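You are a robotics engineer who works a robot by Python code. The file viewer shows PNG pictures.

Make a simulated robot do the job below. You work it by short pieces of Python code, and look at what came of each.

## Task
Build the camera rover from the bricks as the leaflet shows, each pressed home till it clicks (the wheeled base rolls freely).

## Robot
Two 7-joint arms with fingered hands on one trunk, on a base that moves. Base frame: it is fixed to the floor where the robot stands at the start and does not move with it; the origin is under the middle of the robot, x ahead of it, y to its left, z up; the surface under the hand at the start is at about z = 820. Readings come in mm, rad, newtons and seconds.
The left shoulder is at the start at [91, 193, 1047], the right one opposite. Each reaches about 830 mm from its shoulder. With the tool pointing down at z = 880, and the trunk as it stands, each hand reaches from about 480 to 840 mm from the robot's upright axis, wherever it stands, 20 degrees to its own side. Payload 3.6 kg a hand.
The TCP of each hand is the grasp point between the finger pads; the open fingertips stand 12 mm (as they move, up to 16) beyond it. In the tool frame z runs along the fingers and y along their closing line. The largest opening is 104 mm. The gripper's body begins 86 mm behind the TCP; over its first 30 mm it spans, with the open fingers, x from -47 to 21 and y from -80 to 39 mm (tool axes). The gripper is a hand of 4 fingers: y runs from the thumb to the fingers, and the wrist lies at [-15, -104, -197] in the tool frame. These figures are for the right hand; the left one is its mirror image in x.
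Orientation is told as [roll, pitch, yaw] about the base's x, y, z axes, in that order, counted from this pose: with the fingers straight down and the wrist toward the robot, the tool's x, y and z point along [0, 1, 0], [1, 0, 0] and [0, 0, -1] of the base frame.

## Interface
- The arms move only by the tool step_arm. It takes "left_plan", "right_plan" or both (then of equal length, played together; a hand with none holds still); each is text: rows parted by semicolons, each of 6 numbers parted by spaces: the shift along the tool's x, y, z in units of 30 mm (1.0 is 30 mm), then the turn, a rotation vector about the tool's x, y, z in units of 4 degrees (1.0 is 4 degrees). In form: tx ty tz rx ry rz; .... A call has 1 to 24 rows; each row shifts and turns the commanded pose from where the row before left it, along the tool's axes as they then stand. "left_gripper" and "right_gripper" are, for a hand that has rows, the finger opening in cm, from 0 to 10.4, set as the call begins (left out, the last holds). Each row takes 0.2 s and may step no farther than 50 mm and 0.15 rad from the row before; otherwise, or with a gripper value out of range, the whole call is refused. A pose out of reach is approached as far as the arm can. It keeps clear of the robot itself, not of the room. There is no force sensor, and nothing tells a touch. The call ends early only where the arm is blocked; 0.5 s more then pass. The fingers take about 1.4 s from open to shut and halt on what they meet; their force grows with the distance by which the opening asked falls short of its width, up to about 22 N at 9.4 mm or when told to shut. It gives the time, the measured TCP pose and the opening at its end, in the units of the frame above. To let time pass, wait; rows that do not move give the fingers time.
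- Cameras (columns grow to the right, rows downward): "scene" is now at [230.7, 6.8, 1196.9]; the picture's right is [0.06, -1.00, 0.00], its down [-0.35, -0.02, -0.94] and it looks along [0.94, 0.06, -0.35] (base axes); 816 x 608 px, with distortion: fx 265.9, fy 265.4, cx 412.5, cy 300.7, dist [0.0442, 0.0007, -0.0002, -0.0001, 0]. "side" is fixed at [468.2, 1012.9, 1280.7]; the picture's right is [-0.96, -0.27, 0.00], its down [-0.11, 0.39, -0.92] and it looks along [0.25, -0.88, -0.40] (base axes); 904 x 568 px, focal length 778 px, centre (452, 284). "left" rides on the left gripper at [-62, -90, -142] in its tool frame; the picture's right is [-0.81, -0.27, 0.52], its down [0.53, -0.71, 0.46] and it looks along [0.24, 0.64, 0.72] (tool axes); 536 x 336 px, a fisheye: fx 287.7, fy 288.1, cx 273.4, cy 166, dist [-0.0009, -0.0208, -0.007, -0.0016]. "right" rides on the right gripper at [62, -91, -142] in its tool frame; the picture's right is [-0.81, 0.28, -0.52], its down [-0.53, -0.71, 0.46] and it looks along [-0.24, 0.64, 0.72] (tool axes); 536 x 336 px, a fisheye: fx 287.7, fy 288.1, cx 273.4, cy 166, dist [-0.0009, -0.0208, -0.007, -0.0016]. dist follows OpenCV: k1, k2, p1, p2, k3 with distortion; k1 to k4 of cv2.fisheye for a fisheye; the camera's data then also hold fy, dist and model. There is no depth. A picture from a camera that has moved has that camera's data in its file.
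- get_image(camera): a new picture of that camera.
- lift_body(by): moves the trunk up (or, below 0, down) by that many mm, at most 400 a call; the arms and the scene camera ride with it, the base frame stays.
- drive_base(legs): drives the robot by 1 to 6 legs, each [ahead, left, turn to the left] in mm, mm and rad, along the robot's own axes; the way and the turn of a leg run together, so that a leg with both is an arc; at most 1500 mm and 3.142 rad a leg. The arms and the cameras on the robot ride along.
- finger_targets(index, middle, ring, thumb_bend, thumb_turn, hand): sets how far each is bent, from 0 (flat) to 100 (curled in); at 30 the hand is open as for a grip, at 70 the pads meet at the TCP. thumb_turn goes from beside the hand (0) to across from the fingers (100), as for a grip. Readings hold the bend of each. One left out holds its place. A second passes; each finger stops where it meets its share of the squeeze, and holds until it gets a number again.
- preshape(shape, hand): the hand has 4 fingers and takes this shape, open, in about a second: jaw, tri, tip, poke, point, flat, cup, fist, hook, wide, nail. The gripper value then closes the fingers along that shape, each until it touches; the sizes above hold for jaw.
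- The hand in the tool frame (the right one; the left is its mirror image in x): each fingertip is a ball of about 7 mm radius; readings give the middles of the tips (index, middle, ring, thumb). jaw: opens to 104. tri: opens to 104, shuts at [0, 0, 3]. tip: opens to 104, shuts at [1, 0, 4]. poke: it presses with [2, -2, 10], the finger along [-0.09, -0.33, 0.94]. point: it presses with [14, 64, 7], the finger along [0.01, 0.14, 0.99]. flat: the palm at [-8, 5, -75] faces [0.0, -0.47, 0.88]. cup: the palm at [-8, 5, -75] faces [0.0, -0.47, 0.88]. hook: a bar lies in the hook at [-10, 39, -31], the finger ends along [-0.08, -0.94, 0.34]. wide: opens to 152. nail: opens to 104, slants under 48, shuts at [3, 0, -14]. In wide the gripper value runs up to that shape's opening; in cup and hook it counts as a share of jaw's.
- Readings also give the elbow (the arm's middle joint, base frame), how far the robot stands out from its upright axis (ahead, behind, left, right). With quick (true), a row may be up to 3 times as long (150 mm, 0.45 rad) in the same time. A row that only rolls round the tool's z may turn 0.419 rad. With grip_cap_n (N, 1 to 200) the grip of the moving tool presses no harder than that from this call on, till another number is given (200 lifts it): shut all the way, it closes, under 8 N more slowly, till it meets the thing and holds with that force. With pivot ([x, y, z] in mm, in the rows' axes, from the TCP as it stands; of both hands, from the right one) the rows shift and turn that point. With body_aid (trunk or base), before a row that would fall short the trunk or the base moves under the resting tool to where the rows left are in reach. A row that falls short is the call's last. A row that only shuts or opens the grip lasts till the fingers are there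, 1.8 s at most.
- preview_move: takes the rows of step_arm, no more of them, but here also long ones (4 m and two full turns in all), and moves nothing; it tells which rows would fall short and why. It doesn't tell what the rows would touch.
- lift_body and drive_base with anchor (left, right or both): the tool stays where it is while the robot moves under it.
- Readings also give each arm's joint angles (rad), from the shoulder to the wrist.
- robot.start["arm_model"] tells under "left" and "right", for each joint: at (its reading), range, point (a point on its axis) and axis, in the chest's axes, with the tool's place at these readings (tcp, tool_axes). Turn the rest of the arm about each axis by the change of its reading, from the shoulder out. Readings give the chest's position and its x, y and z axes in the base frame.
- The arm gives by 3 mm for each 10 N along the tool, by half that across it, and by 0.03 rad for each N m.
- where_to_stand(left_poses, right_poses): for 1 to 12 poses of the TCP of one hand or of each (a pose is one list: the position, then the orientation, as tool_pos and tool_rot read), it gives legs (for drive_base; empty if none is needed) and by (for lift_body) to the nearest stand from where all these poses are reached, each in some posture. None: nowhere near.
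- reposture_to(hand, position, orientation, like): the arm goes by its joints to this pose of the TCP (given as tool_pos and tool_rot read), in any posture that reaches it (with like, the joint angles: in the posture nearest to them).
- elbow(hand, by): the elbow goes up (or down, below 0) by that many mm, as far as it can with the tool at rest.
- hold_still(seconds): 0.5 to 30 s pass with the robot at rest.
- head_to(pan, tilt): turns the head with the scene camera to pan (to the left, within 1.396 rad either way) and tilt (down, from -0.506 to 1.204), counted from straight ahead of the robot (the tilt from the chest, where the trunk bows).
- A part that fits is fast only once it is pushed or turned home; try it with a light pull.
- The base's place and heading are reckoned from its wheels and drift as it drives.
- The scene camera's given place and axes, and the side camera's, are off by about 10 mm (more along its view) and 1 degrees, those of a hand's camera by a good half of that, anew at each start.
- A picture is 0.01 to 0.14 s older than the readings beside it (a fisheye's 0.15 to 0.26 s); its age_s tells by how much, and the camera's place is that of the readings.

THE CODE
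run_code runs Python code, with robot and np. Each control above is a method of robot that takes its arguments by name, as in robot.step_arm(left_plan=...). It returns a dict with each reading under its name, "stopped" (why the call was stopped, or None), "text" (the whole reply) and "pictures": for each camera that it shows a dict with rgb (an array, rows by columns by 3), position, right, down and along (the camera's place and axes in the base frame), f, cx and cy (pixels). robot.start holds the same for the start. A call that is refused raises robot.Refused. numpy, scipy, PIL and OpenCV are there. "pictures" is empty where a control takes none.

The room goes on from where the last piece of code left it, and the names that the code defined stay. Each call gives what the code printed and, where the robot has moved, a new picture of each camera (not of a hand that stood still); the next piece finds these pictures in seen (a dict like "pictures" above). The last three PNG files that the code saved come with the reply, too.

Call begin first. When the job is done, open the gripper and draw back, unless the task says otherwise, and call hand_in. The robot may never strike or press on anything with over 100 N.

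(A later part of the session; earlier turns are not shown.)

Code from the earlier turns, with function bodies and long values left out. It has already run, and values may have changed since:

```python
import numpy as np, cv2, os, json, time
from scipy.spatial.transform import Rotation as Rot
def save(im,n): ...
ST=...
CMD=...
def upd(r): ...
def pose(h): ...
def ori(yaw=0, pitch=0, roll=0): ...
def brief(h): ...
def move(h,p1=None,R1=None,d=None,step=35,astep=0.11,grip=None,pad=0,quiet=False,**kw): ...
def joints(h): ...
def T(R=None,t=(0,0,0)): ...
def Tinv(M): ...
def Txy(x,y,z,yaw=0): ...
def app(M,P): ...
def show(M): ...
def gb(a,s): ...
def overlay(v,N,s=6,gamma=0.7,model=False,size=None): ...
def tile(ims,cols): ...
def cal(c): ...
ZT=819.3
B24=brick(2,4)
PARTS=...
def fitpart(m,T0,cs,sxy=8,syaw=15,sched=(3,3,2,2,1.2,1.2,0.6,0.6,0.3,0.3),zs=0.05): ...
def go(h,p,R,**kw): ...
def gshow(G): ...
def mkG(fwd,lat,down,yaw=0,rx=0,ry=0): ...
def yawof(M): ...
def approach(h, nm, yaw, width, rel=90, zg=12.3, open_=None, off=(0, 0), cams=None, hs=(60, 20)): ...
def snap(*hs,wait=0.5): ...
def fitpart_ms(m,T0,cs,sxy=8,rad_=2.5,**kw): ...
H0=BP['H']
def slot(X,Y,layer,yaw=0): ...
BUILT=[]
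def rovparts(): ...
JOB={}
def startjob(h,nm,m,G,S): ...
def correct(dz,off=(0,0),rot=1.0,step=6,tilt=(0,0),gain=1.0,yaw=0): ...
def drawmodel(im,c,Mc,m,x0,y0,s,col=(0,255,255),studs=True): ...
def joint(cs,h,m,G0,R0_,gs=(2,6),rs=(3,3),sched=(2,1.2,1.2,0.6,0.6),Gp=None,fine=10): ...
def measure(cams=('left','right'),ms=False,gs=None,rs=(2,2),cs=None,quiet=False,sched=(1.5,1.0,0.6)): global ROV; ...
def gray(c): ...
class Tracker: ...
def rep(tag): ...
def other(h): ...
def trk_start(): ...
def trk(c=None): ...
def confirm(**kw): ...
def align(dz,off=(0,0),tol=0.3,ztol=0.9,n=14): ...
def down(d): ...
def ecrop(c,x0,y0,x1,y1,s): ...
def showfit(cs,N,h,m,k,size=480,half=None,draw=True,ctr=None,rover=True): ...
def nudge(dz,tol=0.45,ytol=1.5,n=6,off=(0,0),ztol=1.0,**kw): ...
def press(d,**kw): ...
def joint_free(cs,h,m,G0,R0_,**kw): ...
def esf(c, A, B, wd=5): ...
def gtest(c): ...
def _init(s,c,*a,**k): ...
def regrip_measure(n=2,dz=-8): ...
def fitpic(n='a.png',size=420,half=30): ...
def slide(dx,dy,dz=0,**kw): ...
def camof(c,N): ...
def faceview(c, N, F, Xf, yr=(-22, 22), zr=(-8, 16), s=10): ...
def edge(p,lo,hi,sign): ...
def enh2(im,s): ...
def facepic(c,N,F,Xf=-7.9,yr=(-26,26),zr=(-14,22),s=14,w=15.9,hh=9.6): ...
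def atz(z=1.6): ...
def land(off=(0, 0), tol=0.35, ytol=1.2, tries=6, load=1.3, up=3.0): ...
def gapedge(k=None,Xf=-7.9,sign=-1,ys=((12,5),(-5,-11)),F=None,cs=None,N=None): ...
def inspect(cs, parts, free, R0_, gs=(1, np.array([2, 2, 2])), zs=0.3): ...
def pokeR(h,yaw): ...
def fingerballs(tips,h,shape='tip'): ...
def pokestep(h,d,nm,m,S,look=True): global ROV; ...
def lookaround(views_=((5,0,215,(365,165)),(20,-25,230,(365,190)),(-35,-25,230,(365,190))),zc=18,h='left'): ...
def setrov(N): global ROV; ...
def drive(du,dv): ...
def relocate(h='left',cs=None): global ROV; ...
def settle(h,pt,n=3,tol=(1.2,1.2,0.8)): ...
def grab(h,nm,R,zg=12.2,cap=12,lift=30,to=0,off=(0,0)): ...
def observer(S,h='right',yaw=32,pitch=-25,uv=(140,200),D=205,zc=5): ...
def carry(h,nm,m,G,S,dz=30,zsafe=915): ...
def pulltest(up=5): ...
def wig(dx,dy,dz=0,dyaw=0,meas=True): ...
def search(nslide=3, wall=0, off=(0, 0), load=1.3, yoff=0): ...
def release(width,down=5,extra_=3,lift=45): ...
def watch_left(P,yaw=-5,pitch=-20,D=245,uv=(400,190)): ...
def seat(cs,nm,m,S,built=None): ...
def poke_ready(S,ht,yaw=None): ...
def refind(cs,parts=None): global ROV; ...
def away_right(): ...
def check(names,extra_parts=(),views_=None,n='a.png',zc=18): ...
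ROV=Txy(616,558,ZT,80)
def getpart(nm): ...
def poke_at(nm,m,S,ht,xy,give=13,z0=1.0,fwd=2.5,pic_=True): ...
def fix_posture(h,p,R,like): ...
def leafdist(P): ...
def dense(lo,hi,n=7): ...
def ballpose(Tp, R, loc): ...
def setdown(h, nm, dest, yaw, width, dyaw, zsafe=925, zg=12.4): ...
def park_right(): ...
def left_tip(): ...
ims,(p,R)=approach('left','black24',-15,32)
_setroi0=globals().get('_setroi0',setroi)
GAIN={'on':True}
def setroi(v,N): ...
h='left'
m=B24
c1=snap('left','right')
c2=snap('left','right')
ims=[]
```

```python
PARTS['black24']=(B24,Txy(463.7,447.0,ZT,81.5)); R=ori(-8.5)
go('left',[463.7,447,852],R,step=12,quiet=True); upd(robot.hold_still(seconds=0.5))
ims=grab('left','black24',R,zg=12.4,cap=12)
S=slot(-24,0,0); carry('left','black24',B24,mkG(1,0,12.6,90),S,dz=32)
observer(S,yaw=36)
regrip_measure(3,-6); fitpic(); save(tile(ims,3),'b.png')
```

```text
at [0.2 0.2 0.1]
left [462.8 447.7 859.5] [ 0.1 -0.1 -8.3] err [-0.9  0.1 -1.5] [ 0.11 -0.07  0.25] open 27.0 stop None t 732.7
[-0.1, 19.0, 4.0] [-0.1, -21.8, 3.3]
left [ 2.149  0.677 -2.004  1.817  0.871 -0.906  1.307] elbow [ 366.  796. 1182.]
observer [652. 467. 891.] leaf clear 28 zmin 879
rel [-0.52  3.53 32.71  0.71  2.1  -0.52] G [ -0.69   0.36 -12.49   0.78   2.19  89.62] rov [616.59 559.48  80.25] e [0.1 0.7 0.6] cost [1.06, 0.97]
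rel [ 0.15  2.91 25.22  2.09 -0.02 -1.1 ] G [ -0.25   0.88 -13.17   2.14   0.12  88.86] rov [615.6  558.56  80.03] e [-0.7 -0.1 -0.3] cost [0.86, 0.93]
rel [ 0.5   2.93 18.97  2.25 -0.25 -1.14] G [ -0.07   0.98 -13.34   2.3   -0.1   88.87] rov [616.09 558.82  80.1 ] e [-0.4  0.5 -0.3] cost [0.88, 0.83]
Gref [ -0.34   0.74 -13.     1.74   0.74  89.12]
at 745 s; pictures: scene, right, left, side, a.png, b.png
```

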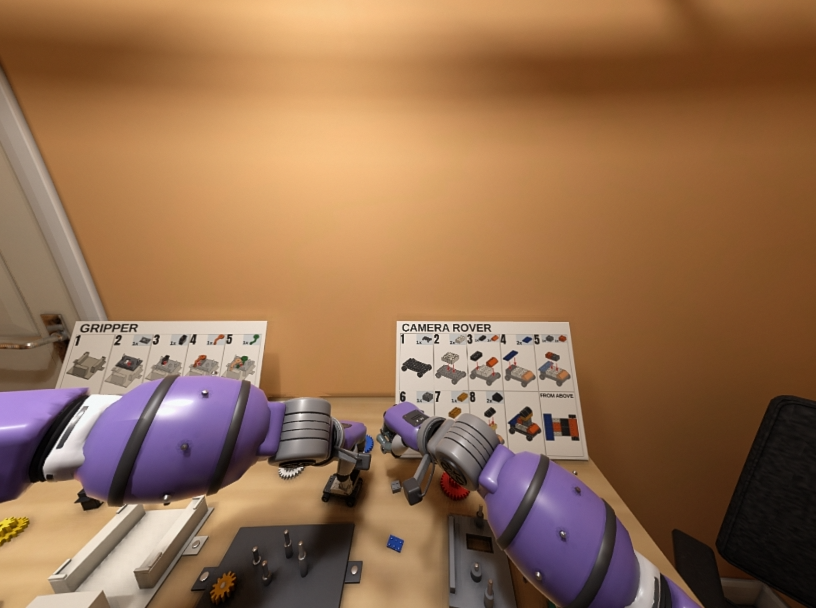

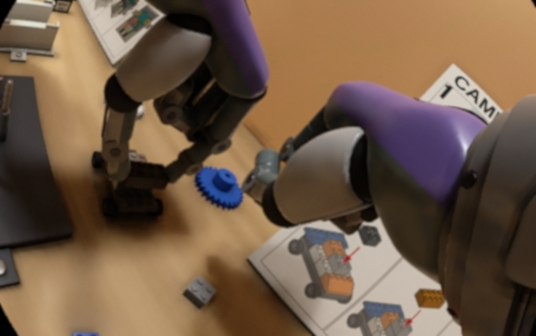

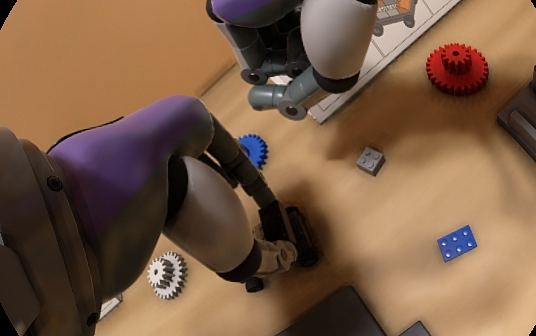

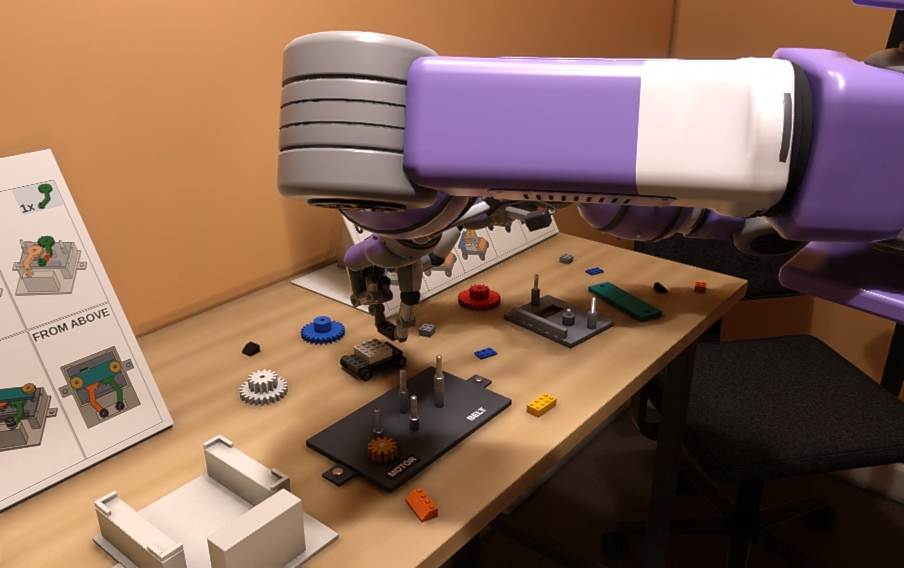

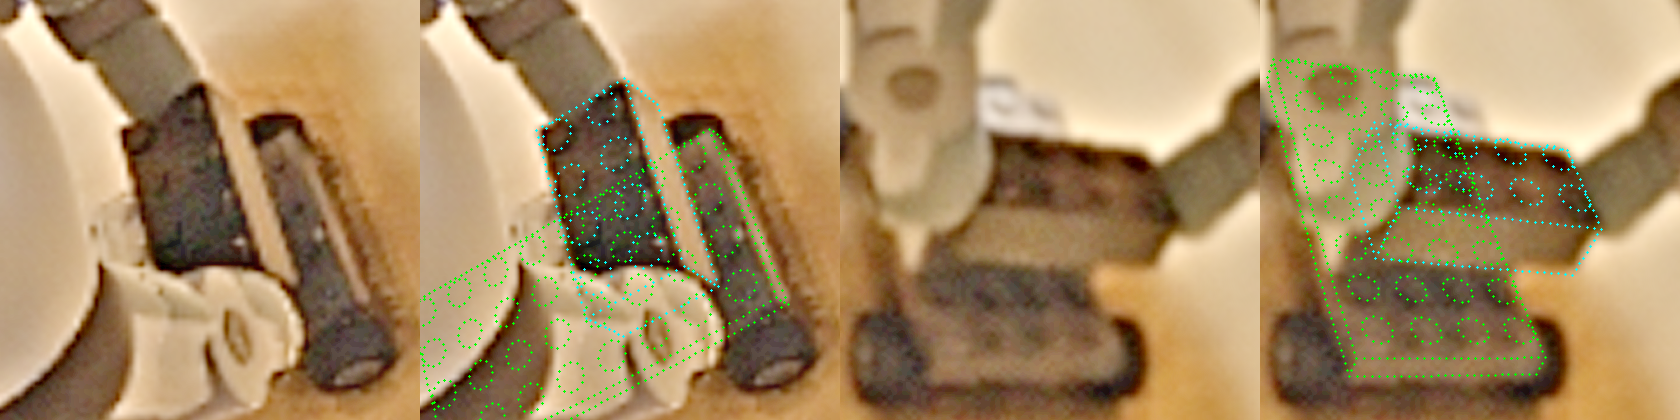

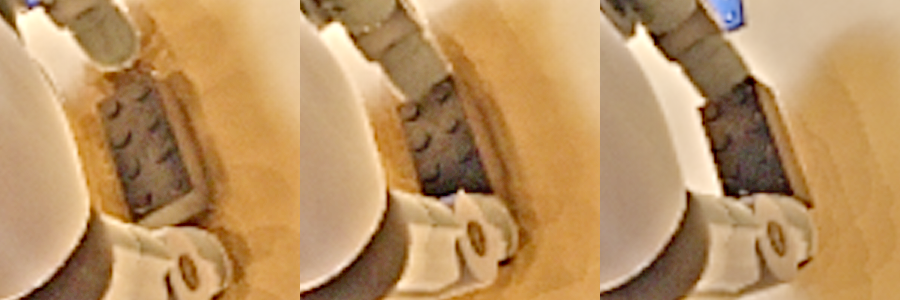

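```python
def setGref(Gs):
    JOB['Gref']=T(Rot.from_matrix([g[:3,:3] for g in Gs]).mean().as_matrix(),np.mean([g[:3,3] for g in Gs],0)); print('Gref',gshow(JOB['Gref']))
setGref(JOB['Gs'][1:])
off=(-2.5,0)
correct(14,off); measure(gs=(1.5,3)); setGref(JOB['Gs'][1:])
correct(4.5,off,rot=0.7); measure()
correct(3.2,(-1.5,0),rot=0.5); measure(); fitpic()
```

```text
Gref [ -0.16   0.93 -13.26   2.22   0.01  88.87]
rel [-2.32  0.21 14.28  0.95 -0.43  0.54] G [ -0.29   0.99 -13.24   3.29  -0.36  89.14] rov [615.65 558.71  79.96] e [-0.9  0.5 -0.2] cost [0.94, 0.75]
Gref [ -0.2    0.95 -13.25   2.58  -0.11  88.96]
rel [-3.36 -0.38  3.68 -0.38  0.48  2.54] G [ -0.17   0.24 -13.48   2.52  -0.11  91.54] rov [615.39 559.2   79.81] e [-0.9  0.9 -0.8] cost [1.09, 0.75]
rel [-2.   -1.02  3.1  -0.45  0.29  0.08] G [  0.09   0.75 -13.29   2.5   -0.09  89.55] rov [614.8  557.52  79.25] e [-1.2 -1.9 -1.1] cost [1.14, 0.75]
at 749 s; pictures: scene, left, side, a.png
```

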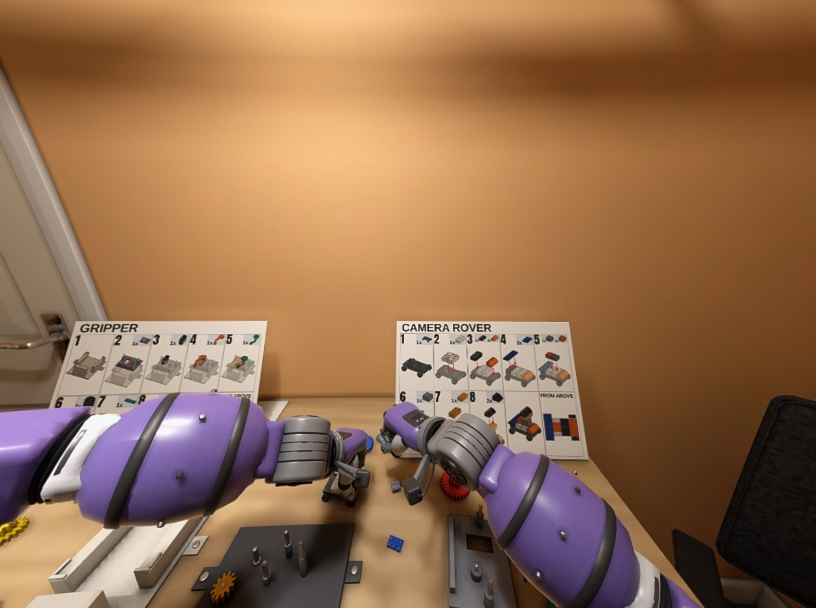

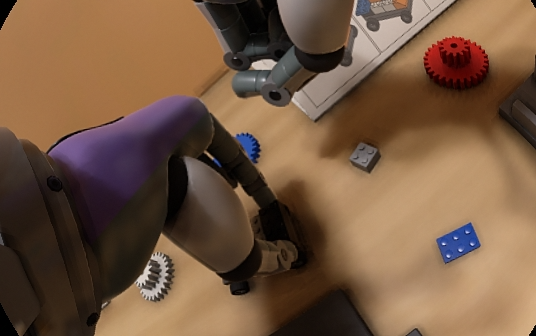

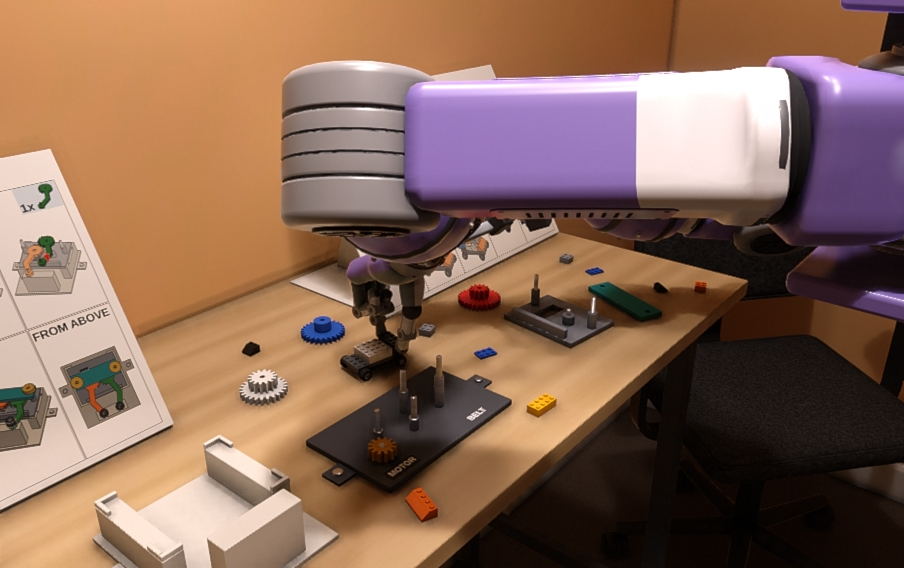

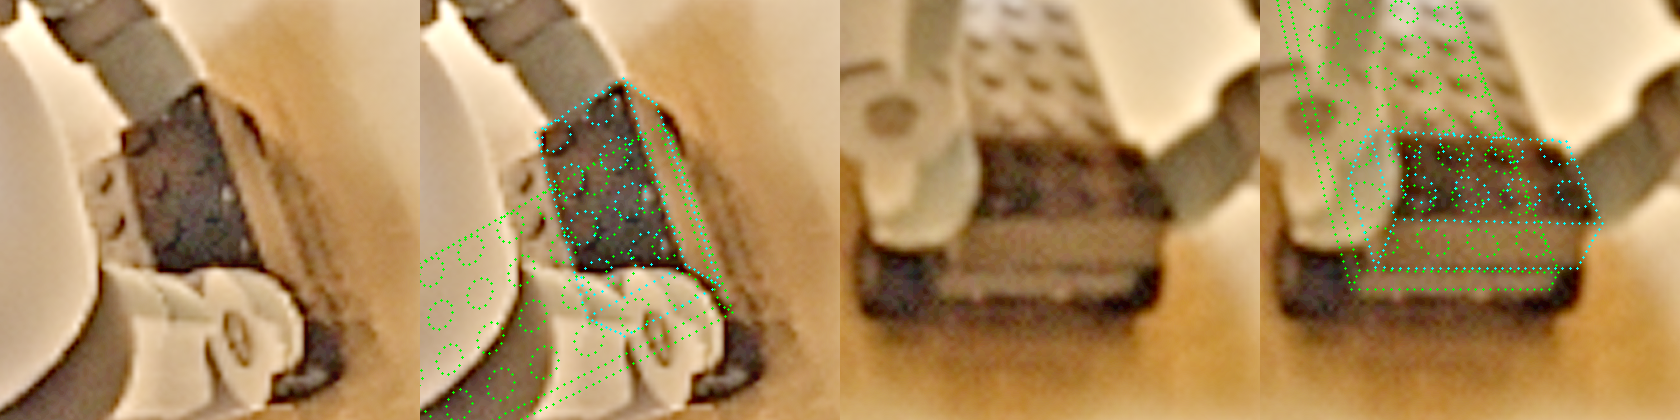

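```python
ok=search(wall=1); print(ok); fitpic()
cs,N=JOB['pull']; save(tile([showfit(cs,N,'left',B24,k,420,draw=d,half=30) for k in range(2) for d in(False,True)],4),'b.png')
```

```text
hover [-2.01 -1.28  3.2  -0.52  0.3   0.27]
   wig [ 2.8  1.3  0.  -0.2] -> xy [ 1.1  -1.67] z 4.02 yaw 0.03 rov [615.95 560.33  79.56] give -0.2
   wig [ 0.4  0.  -3.8  0. ] -> xy [-0.02 -3.45] z 1.48 yaw 2.64 rov [613.51 560.94  77.3 ] give 1.3
   wig [ 0.   4.   0.  -2.6] -> xy [-0.11  0.02] z 0.98 yaw 0.27 rov [611.97 561.08  76.45] give 0.6
   wig [ 0.  -0.5  0.   0. ] -> xy [-0.15 -0.15] z 1.09 yaw 0.62 rov [612.4  561.16  76.72] give 0.7
   wig [0.  0.7 0.  0. ] -> xy [-0.16 -0.21] z 1.04 yaw 0.45 rov [612.3  561.33  76.58] give 0.6
pull: rel [-0.35 -0.92  1.78  0.85 -3.02 -0.93] slot raised by 1.4 rov [612.06 559.49 819.28  -1.22   3.37  77.64]
True
at 756 s; pictures: scene, left, side, a.png, b.png
```

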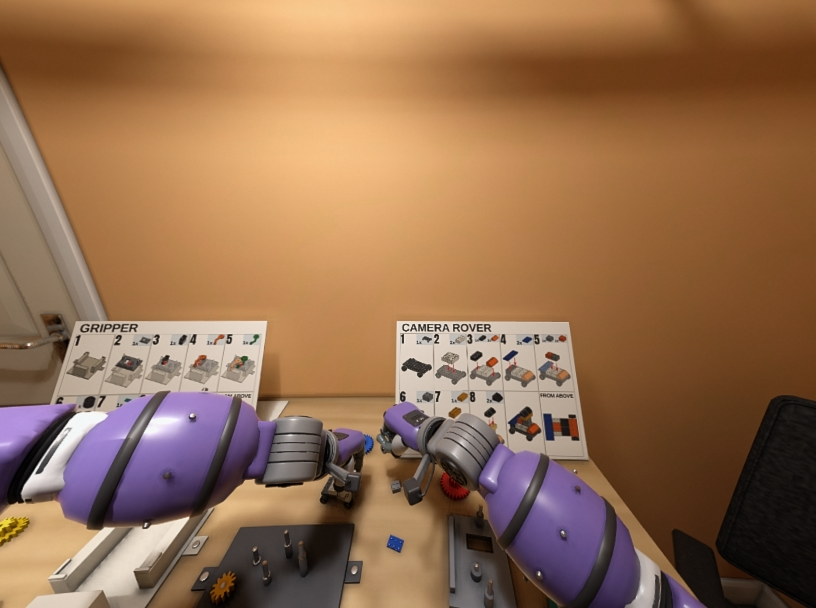

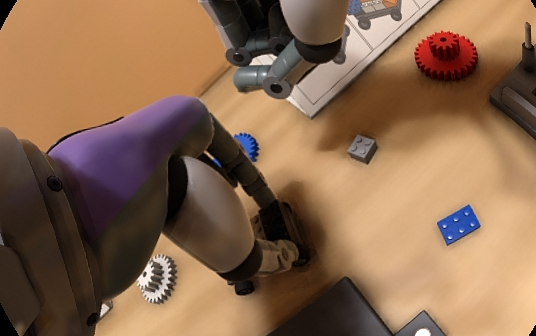

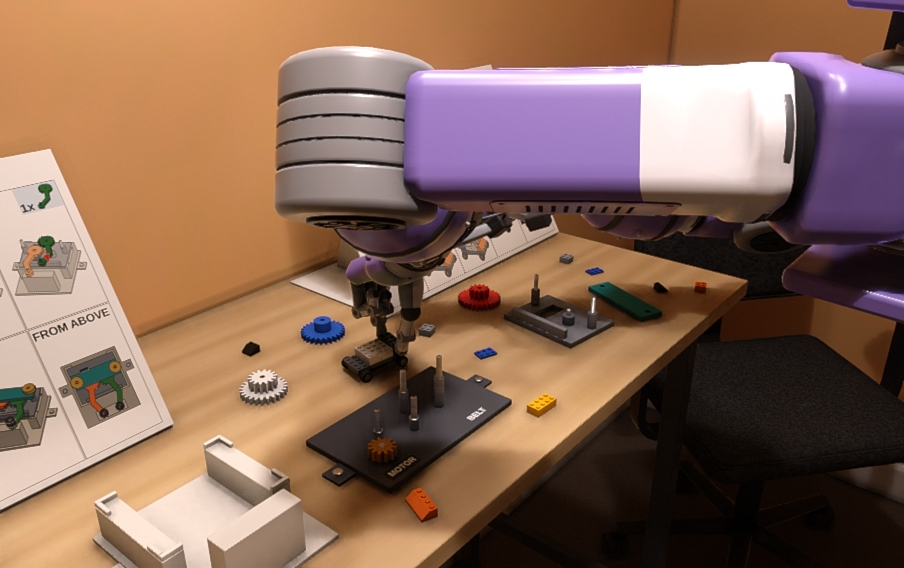

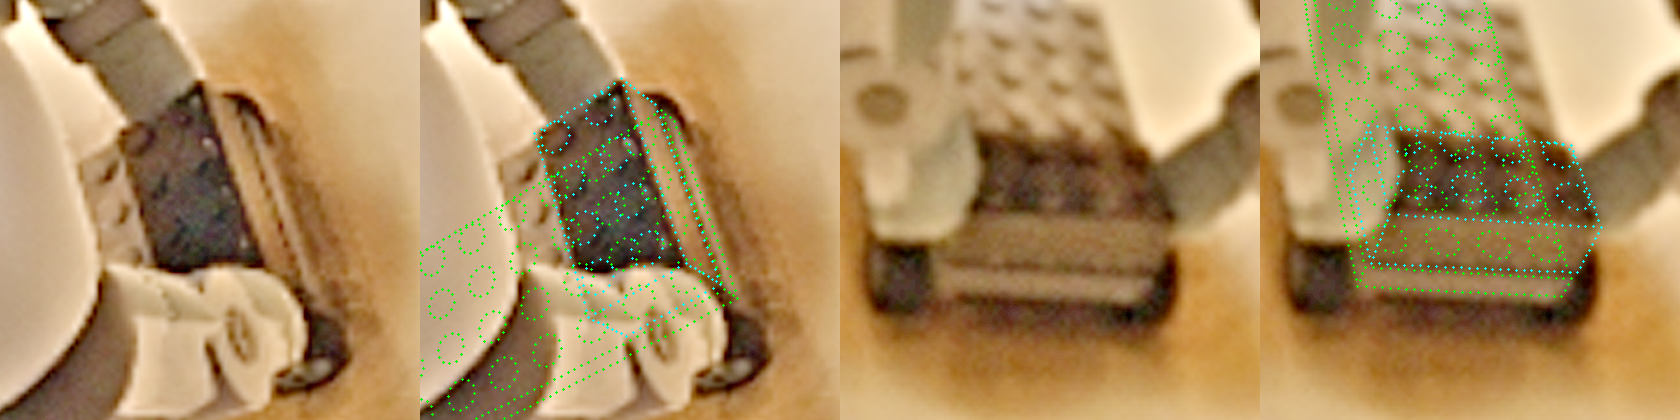

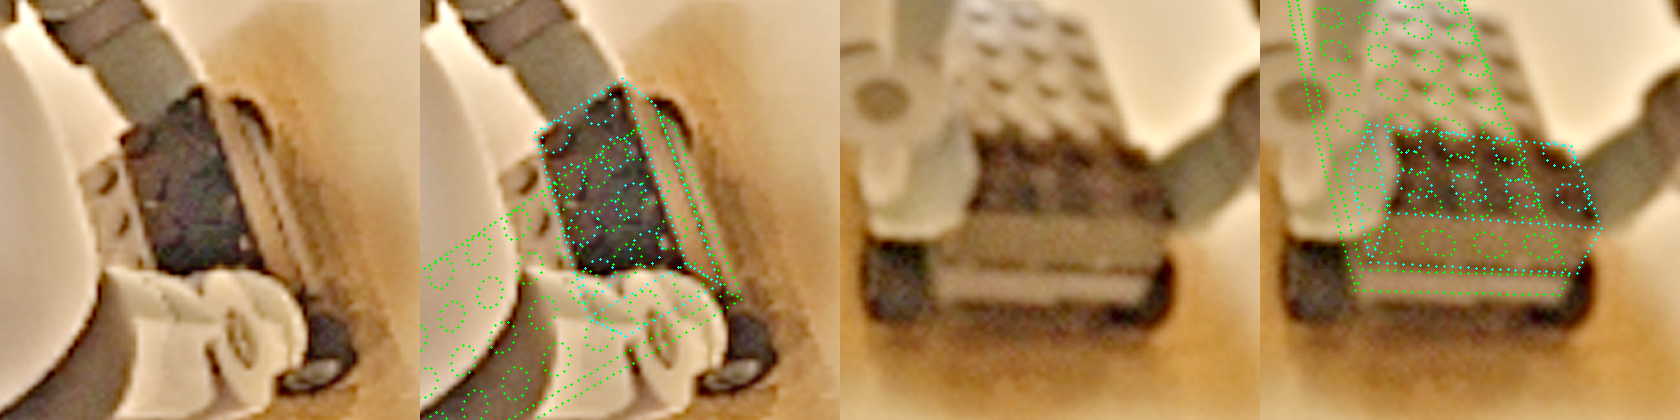

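```python
release(32)
go('right',[600,420,950],ori(45,-20),quiet=True)
watch_left(app(ROV@S,[0,0,0])[0])
cs=snap('left'); refind(cs,rovparts()+[(B24,S@Txy(0,0,1.2))]); N,vs=inspect(cs,BUILT+[('black24',B24,S)],['black24'],ROV); setrov(N)
save(tile([overlay(vs[0],N,size=500,gamma=0.5),ecrop(vs[0].c,*vs[0].roi,5)],2),'a.png')
Rp=poke_ready(S,9.6); joints('right')
```

```text
rover [612.45 564.98  77.51] [1.21, 1.21, 1.21, 1.49, 1.21]
black24 [-1.93 -0.2   0.38 -0.2   1.8  -5.81] sd [0.16 0.7  0.61 0.9  0.88 0.48]
right [ 1.475  0.209 -0.972  1.183  1.562 -0.984 -0.747] elbow [ 374.  194. 1020.]
at 773 s; pictures: scene, right, left, side, a.png
```

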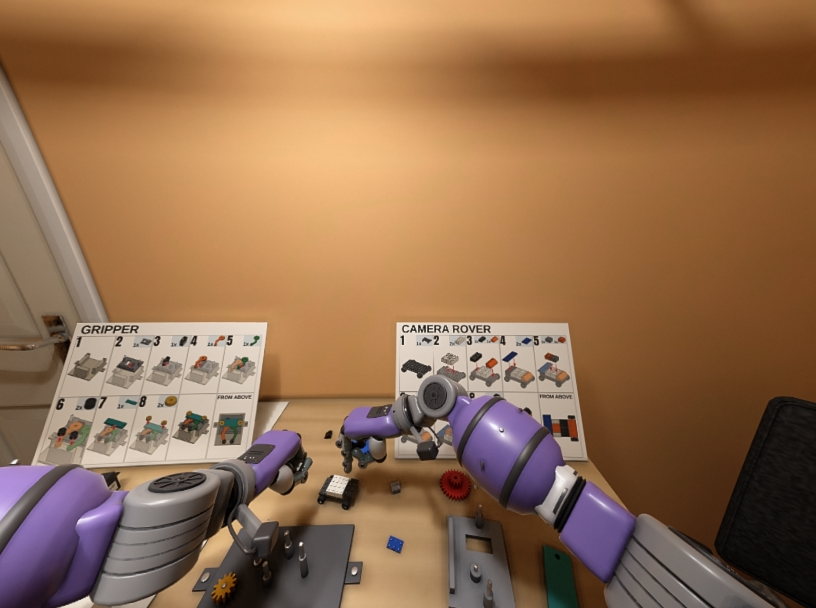

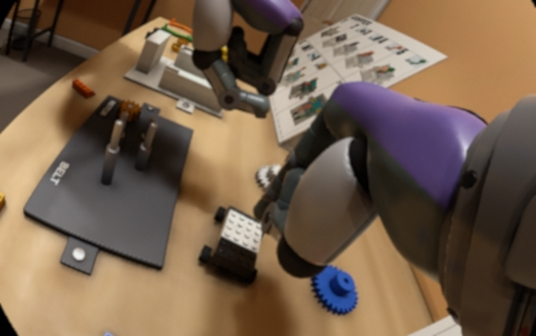

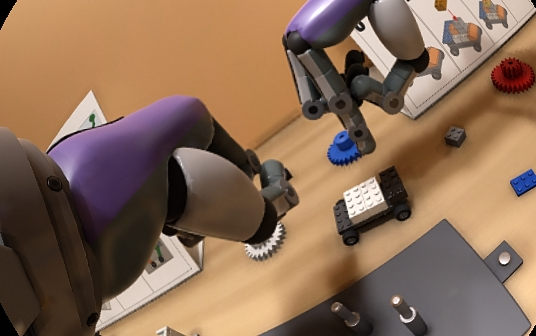

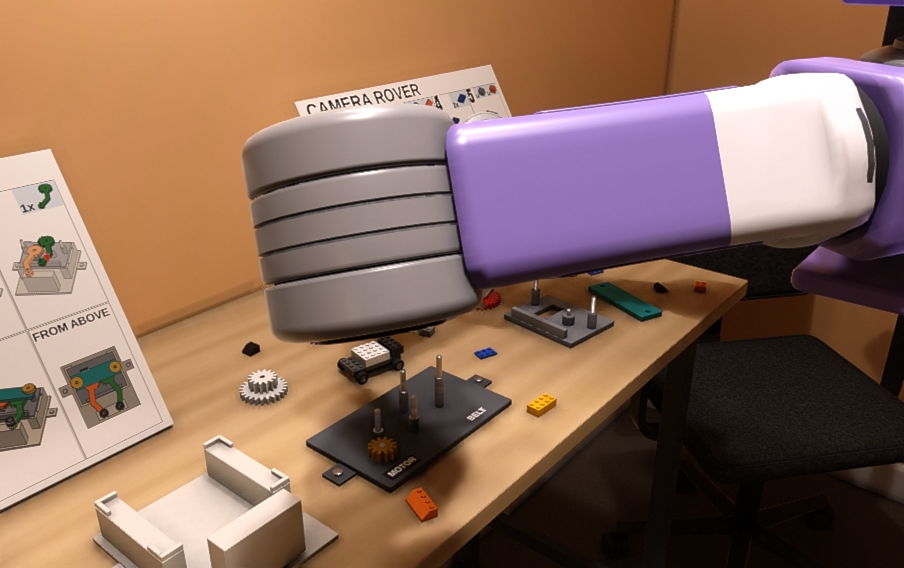

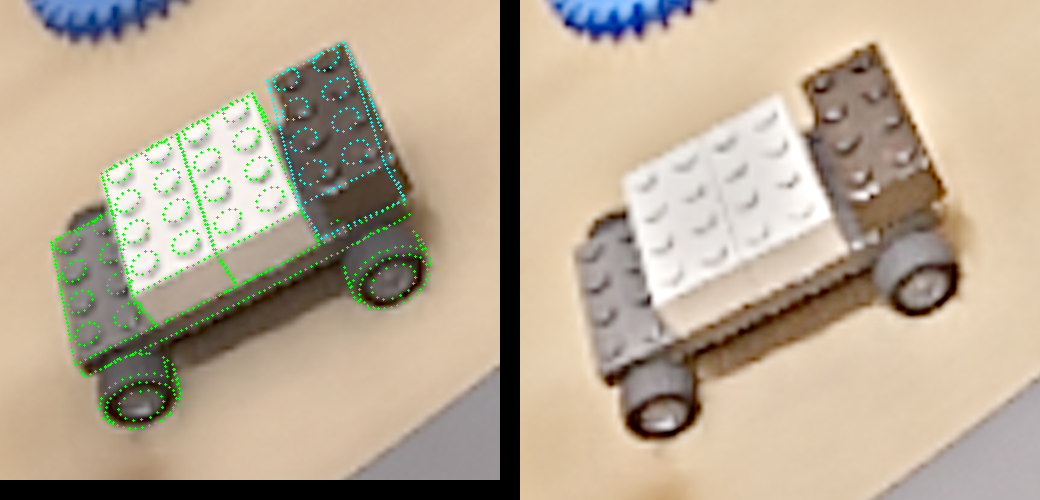

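```python
away_right()
IN=lookaround(zc=20)
res=[]
for dx in(-2,-4,-6):
  for dy in(-2,0,2):
    N,vs=inspect(IN,BUILT+[('k',B24,S@Txy(dx,dy,1.7))],['k'],ROV,gs=(np.array([3,3,1.]),np.array([3,3,5])))
    res.append((np.mean([v.cost for v in vs]),S@Txy(dx,dy,1.7)@N['k']['T'],N,vs))
res.sort(key=lambda a:a[0]); print([(round(r[0],3),show(Tinv(S)@r[1])) for r in res[:4]])
_,Lk,N,vs=res[0]; print(setrov(N))
save(tile([overlay(v,N,size=420,gamma=0.5) for v in vs]+[ecrop(v.c,*v.roi,420/max(v.roi[2]-v.roi[0],v.roi[3]-v.roi[1])) for v in vs],3),'a.png')
```

```text
k [-1.03  2.97 -0.22  0.08 -1.39 -1.49] sd [0.09 0.11 0.1  0.31 0.55 0.2 ]
k [-1.03  0.97 -0.21  0.06 -1.37 -1.49] sd [0.09 0.11 0.1  0.31 0.56 0.21]
k [-1.03 -1.03 -0.23  0.06 -1.36 -1.48] sd [0.09 0.11 0.1  0.31 0.55 0.2 ]
k [ 0.98  2.95 -0.21  0.04 -1.38 -1.45] sd [0.09 0.11 0.1  0.31 0.55 0.2 ]
k [ 0.98  0.96 -0.22  0.08 -1.49 -1.46] sd [0.09 0.11 0.1  0.31 0.55 0.2 ]
k [ 0.99 -1.02 -0.22  0.08 -1.4  -1.48] sd [0.09 0.11 0.1  0.3  0.55 0.2 ]
k [ 2.97  2.97 -0.22  0.06 -1.33 -1.49] sd [0.09 0.11 0.1  0.3  0.55 0.2 ]
k [ 2.98  0.97 -0.22  0.07 -1.37 -1.49] sd [0.09 0.11 0.1  0.3  0.55 0.2 ]
k [ 2.97 -1.02 -0.21  0.07 -1.34 -1.5 ] sd [0.09 0.11 0.1  0.3  0.55 0.2 ]
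[(np.float64(1.109), array([-3.02,  0.97,  1.48,  0.07, -1.37, -1.49])), (np.float64(1.109), array([-3.03,  0.97,  1.49,  0.06, -1.37, -1.49])), (np.float64(1.109), array([-3.03,  0.97,  1.48,  0.08, -1.39, -1.49])), (np.float64(1.109), array([-3.03,  0.97,  1.47,  0.06, -1.36, -1.48]))]
[611.9  564.77 819.38  -0.03   0.01  77.64]
at 782 s; pictures: scene, right, left, side, a.png
```

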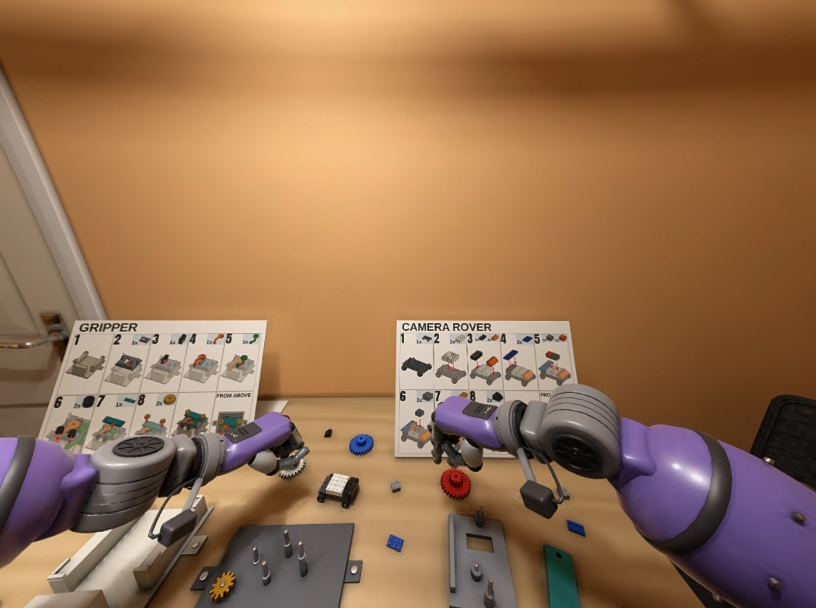

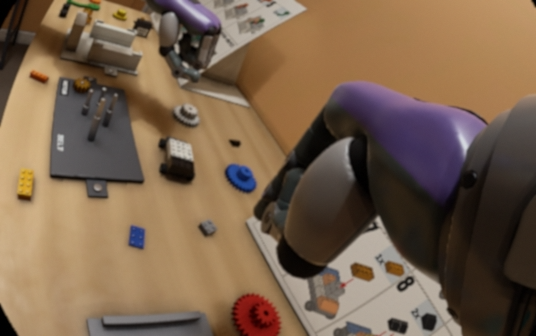

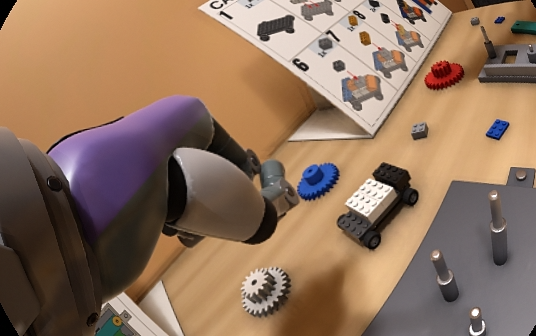

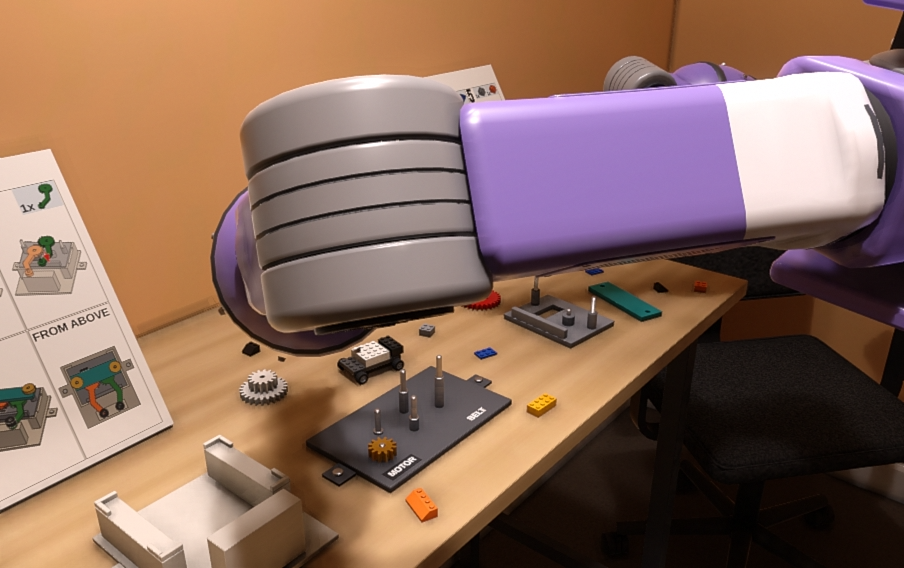

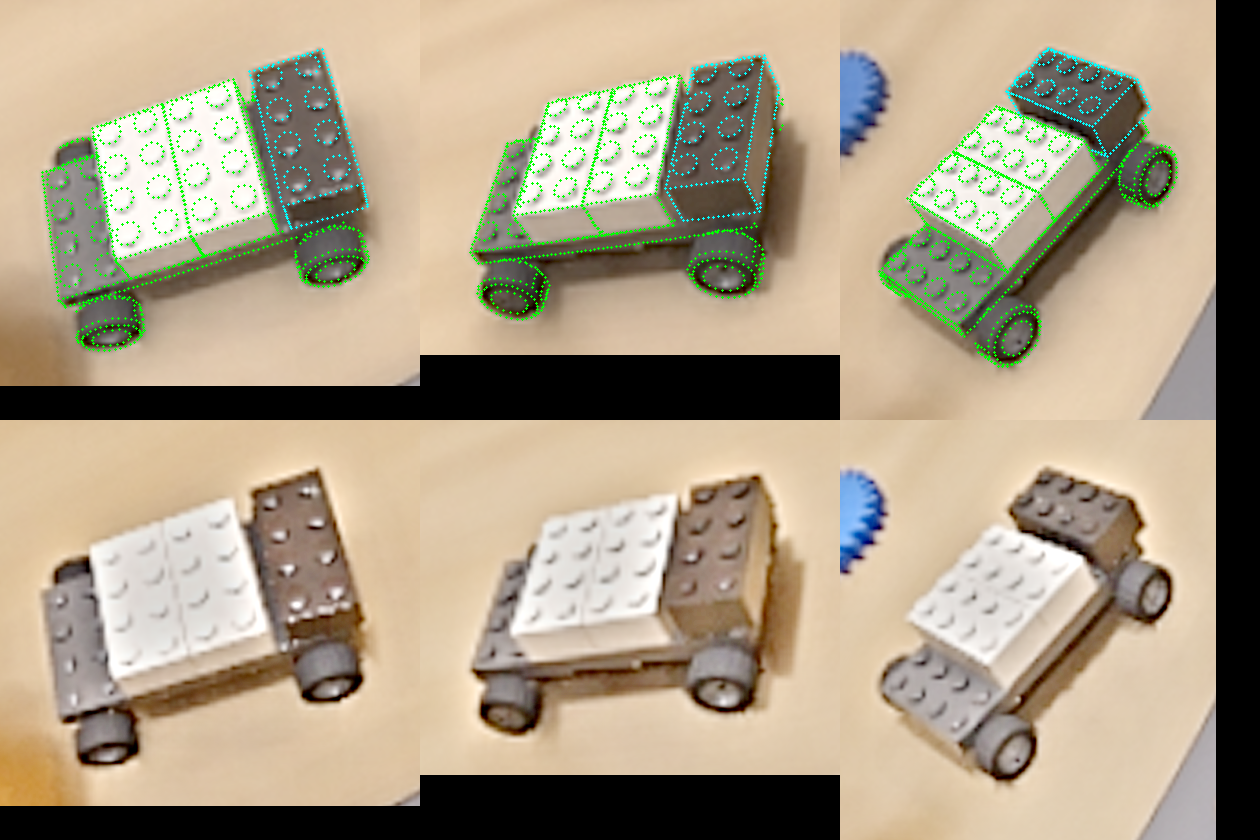

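```python
W=ROV@Lk; PARTS['black24']=(B24,W.copy()); R=ori(yawof(W)-90); print(show(W))
left_tip(); go('left',W[:3,3]+[0,0,75],R,grip=45,quiet=True); observer(S,yaw=36)
go('left',W[:3,3]+[0,0,12.4+18],R,step=10,quiet=True)
cs=snap('left','right'); N,vs,cost=fitpart(rovparts()+[(B24,Lk)],ROV,cs,sxy=3,syaw=2); 
# place of the rover relative to the tool's own reading
W2=N['o']['T']@Lk; sh=pose('left')[0]-N['left']['T'][:3,3]; print(show(W2),sh.round(2),cost); W2[:2,3]+=0.5*sh[:2]; PARTS['black24']=(B24,W2)
ims=grab('left','black24',R,zg=H0+1.5+12.6,cap=12,lift=22,off=(0,2))
startjob('left','black24',B24,mkG(0,-2,12.6,90),S); regrip_measure(3,-3); fitpic(); save(tile(ims,3),'b.png')
```

```text
[605.17 538.58 837.18   0.07  -1.37  76.15]
observer [649. 473. 891.] leaf clear 31 zmin 879
[605.84 539.42 837.17   0.07  -1.37  76.25] [-0.41 -0.57 -0.4 ] 0.873216450214386
at [-0.7  0.4  0.3]
left [606.3 538.7 870.6] [  0.   -0.2 -13.8] err [-0.6 -1.8 -2.1] [-0.05 -0.22  0.1 ] open 26.8 stop None t 801.7
[0.3, 19.2, 4.0] [-0.2, -21.7, 2.8]
rel [-4.4   1.25 23.22  0.12 -0.3  -0.79] G [  0.23  -1.91 -13.18   0.35  -0.34  90.32] rov [614.02 565.71  77.35] e [-0.2 -0.3 -0.6] cost [0.91, 0.91]
rel [-4.28  0.55 20.4  -0.05 -0.06 -0.93] G [  0.03  -2.03 -12.98   0.19  -0.09  90.27] rov [613.45 566.16  77.41] e [ 0.2  0.1 -0.7] cost [0.91, 0.88]
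rel [-4.48  1.48 17.47  0.9  -0.67 -0.77] G [  0.09  -1.87 -13.1    1.13  -0.67  90.45] rov [613.58 565.96  77.45] e [-0.7 -0.2 -0.5] cost [0.89, 0.84]
Gref [  0.11  -1.94 -13.09   0.56  -0.37  90.35]
at 805 s; pictures: scene, right, left, side, a.png, b.png
```

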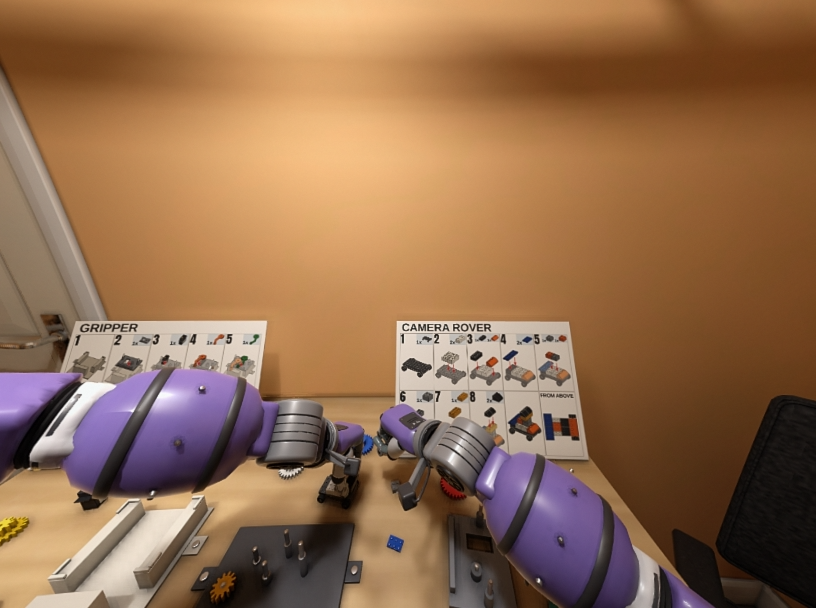

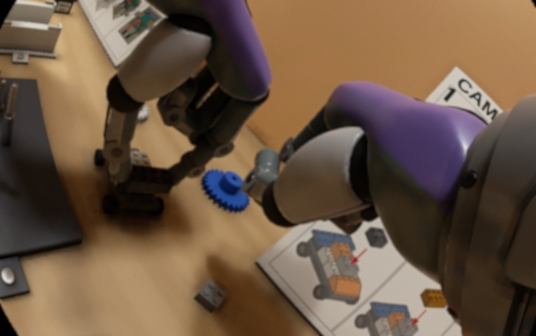

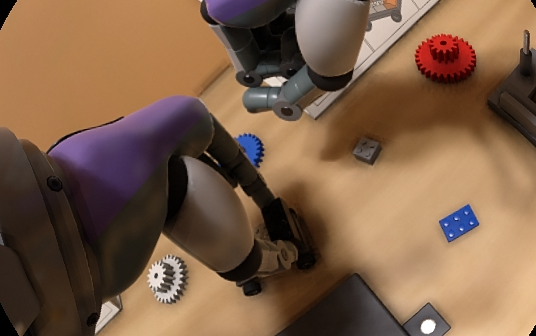

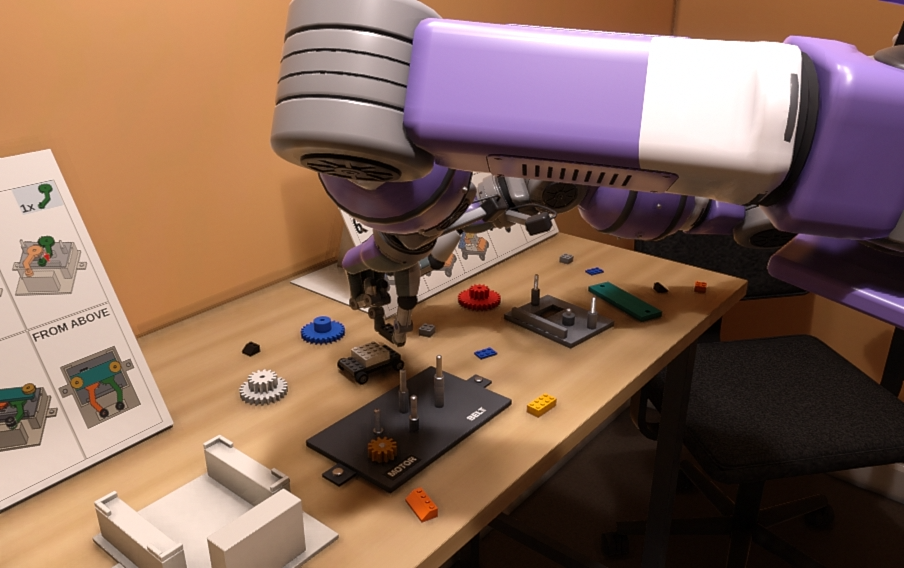

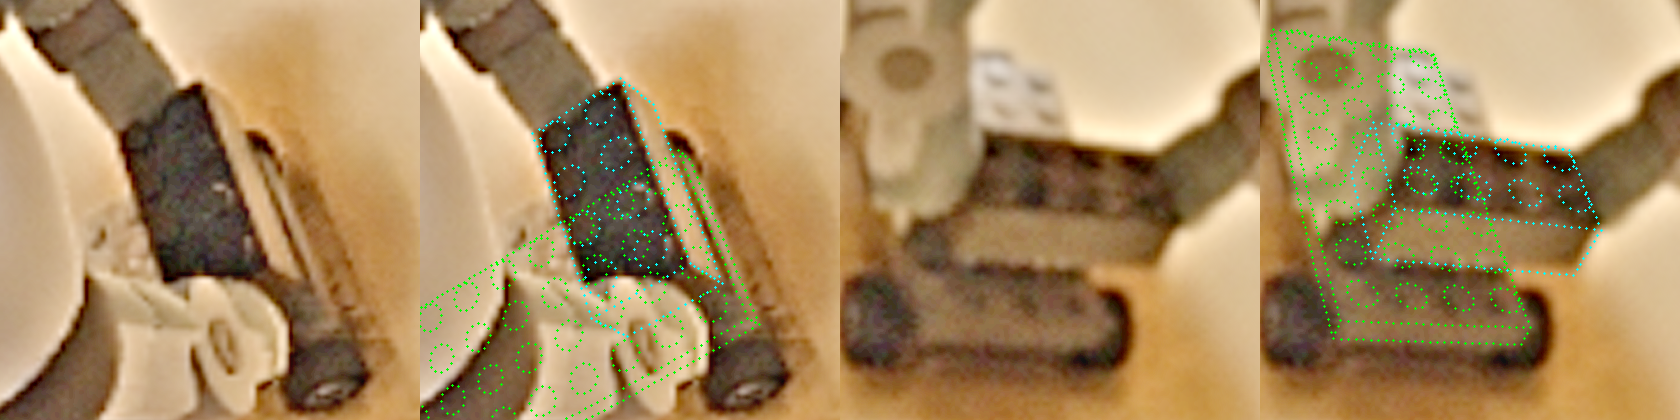

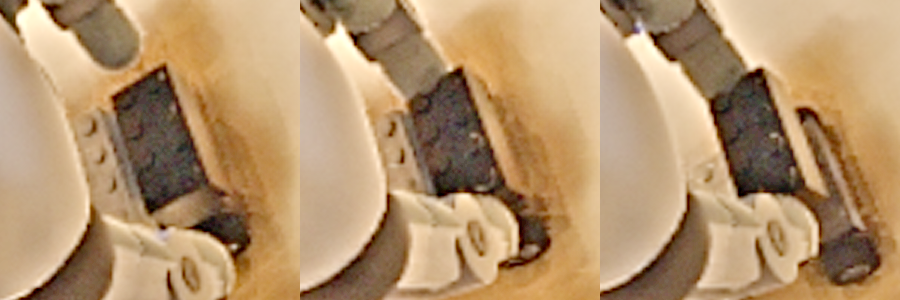

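```python
correct(12,(-2.5,0)); measure()
correct(4.2,(-2.5,0),rot=0.5); measure()
nudge(3.3,off=(-1.5,0),tol=0.7,n=3)
ok=search(wall=1); print(ok); fitpic()
cs,N=JOB['pull']; save(tile([showfit(cs,N,'left',B24,k,420,draw=d,half=30) for k in range(2) for d in(False,True)],4),'b.png')
```

```text
rel [-2.79 -0.6  11.42 -0.24 -0.09 -0.41] G [  0.24  -1.93 -12.9    0.56  -0.4   90.15] rov [613.31 566.42  77.41] e [-0.5 -0.1 -1.3] cost [0.98, 0.74]
rel [-0.58 -0.17  4.48 -0.49 -0.16 -2.31] G [  0.48  -1.34 -12.9    0.32  -0.41  88.27] rov [612.99 565.57  77.45] e [-0.6  0.3 -1. ] cost [1.02, 0.62]
rel [-1.77 -0.52  2.93 -0.37 -0.13  1.68] G [  0.46  -1.99 -12.86   0.48  -0.37  90.51] rov [613.25 566.17  77.59] e [ 0.2  1.  -1.4] cost [0.95, 0.68]
rel [-1.54  0.51  3.03 -0.54 -0.13 -1.36] G [  0.34  -1.45 -12.96   0.27  -0.34  88.79] rov [613.41 566.29  77.83] e [-0.1  0.7 -1.2] cost [1.01, 0.65]
   hover [-1.52  0.47  2.9  -0.51 -0.13 -1.43]
   wig [ 2.3 -0.5  0.   0.9] -> xy [ 0.74 -1.52] z 3.43 yaw 1.19 rov [613.41 566.66  77.59] give -1.0
   wig [ 0.4  0.  -3.2  0. ] -> xy [0.02 0.01] z 0.77 yaw -0.81 rov [613.35 566.84  77.53] give -0.3
   wig [ 0.  -0.5  0.   0.8] -> xy [-0.09 -0.65] z 1.02 yaw 0.33 rov [612.62 567.35  79.09] give 0.2
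   wig [0.  1.2 0.  0. ] -> xy [-0.04 -0.52] z 0.62 yaw 0.14 rov [611.65 568.17  79.27] give -0.3
   wig [0. 1. 0. 0.] -> xy [-0.11 -0.22] z 0.64 yaw 0.06 rov [612.2  567.78  77.8 ] give -0.4
pull: rel [-0.88 -0.6   4.99 -0.32 -0.15  0.58] slot raised by -1.0 rov [611.26 568.06 818.27  -0.36   0.01  79.56]
False
at 818 s; pictures: scene, left, side, a.png, b.png
```

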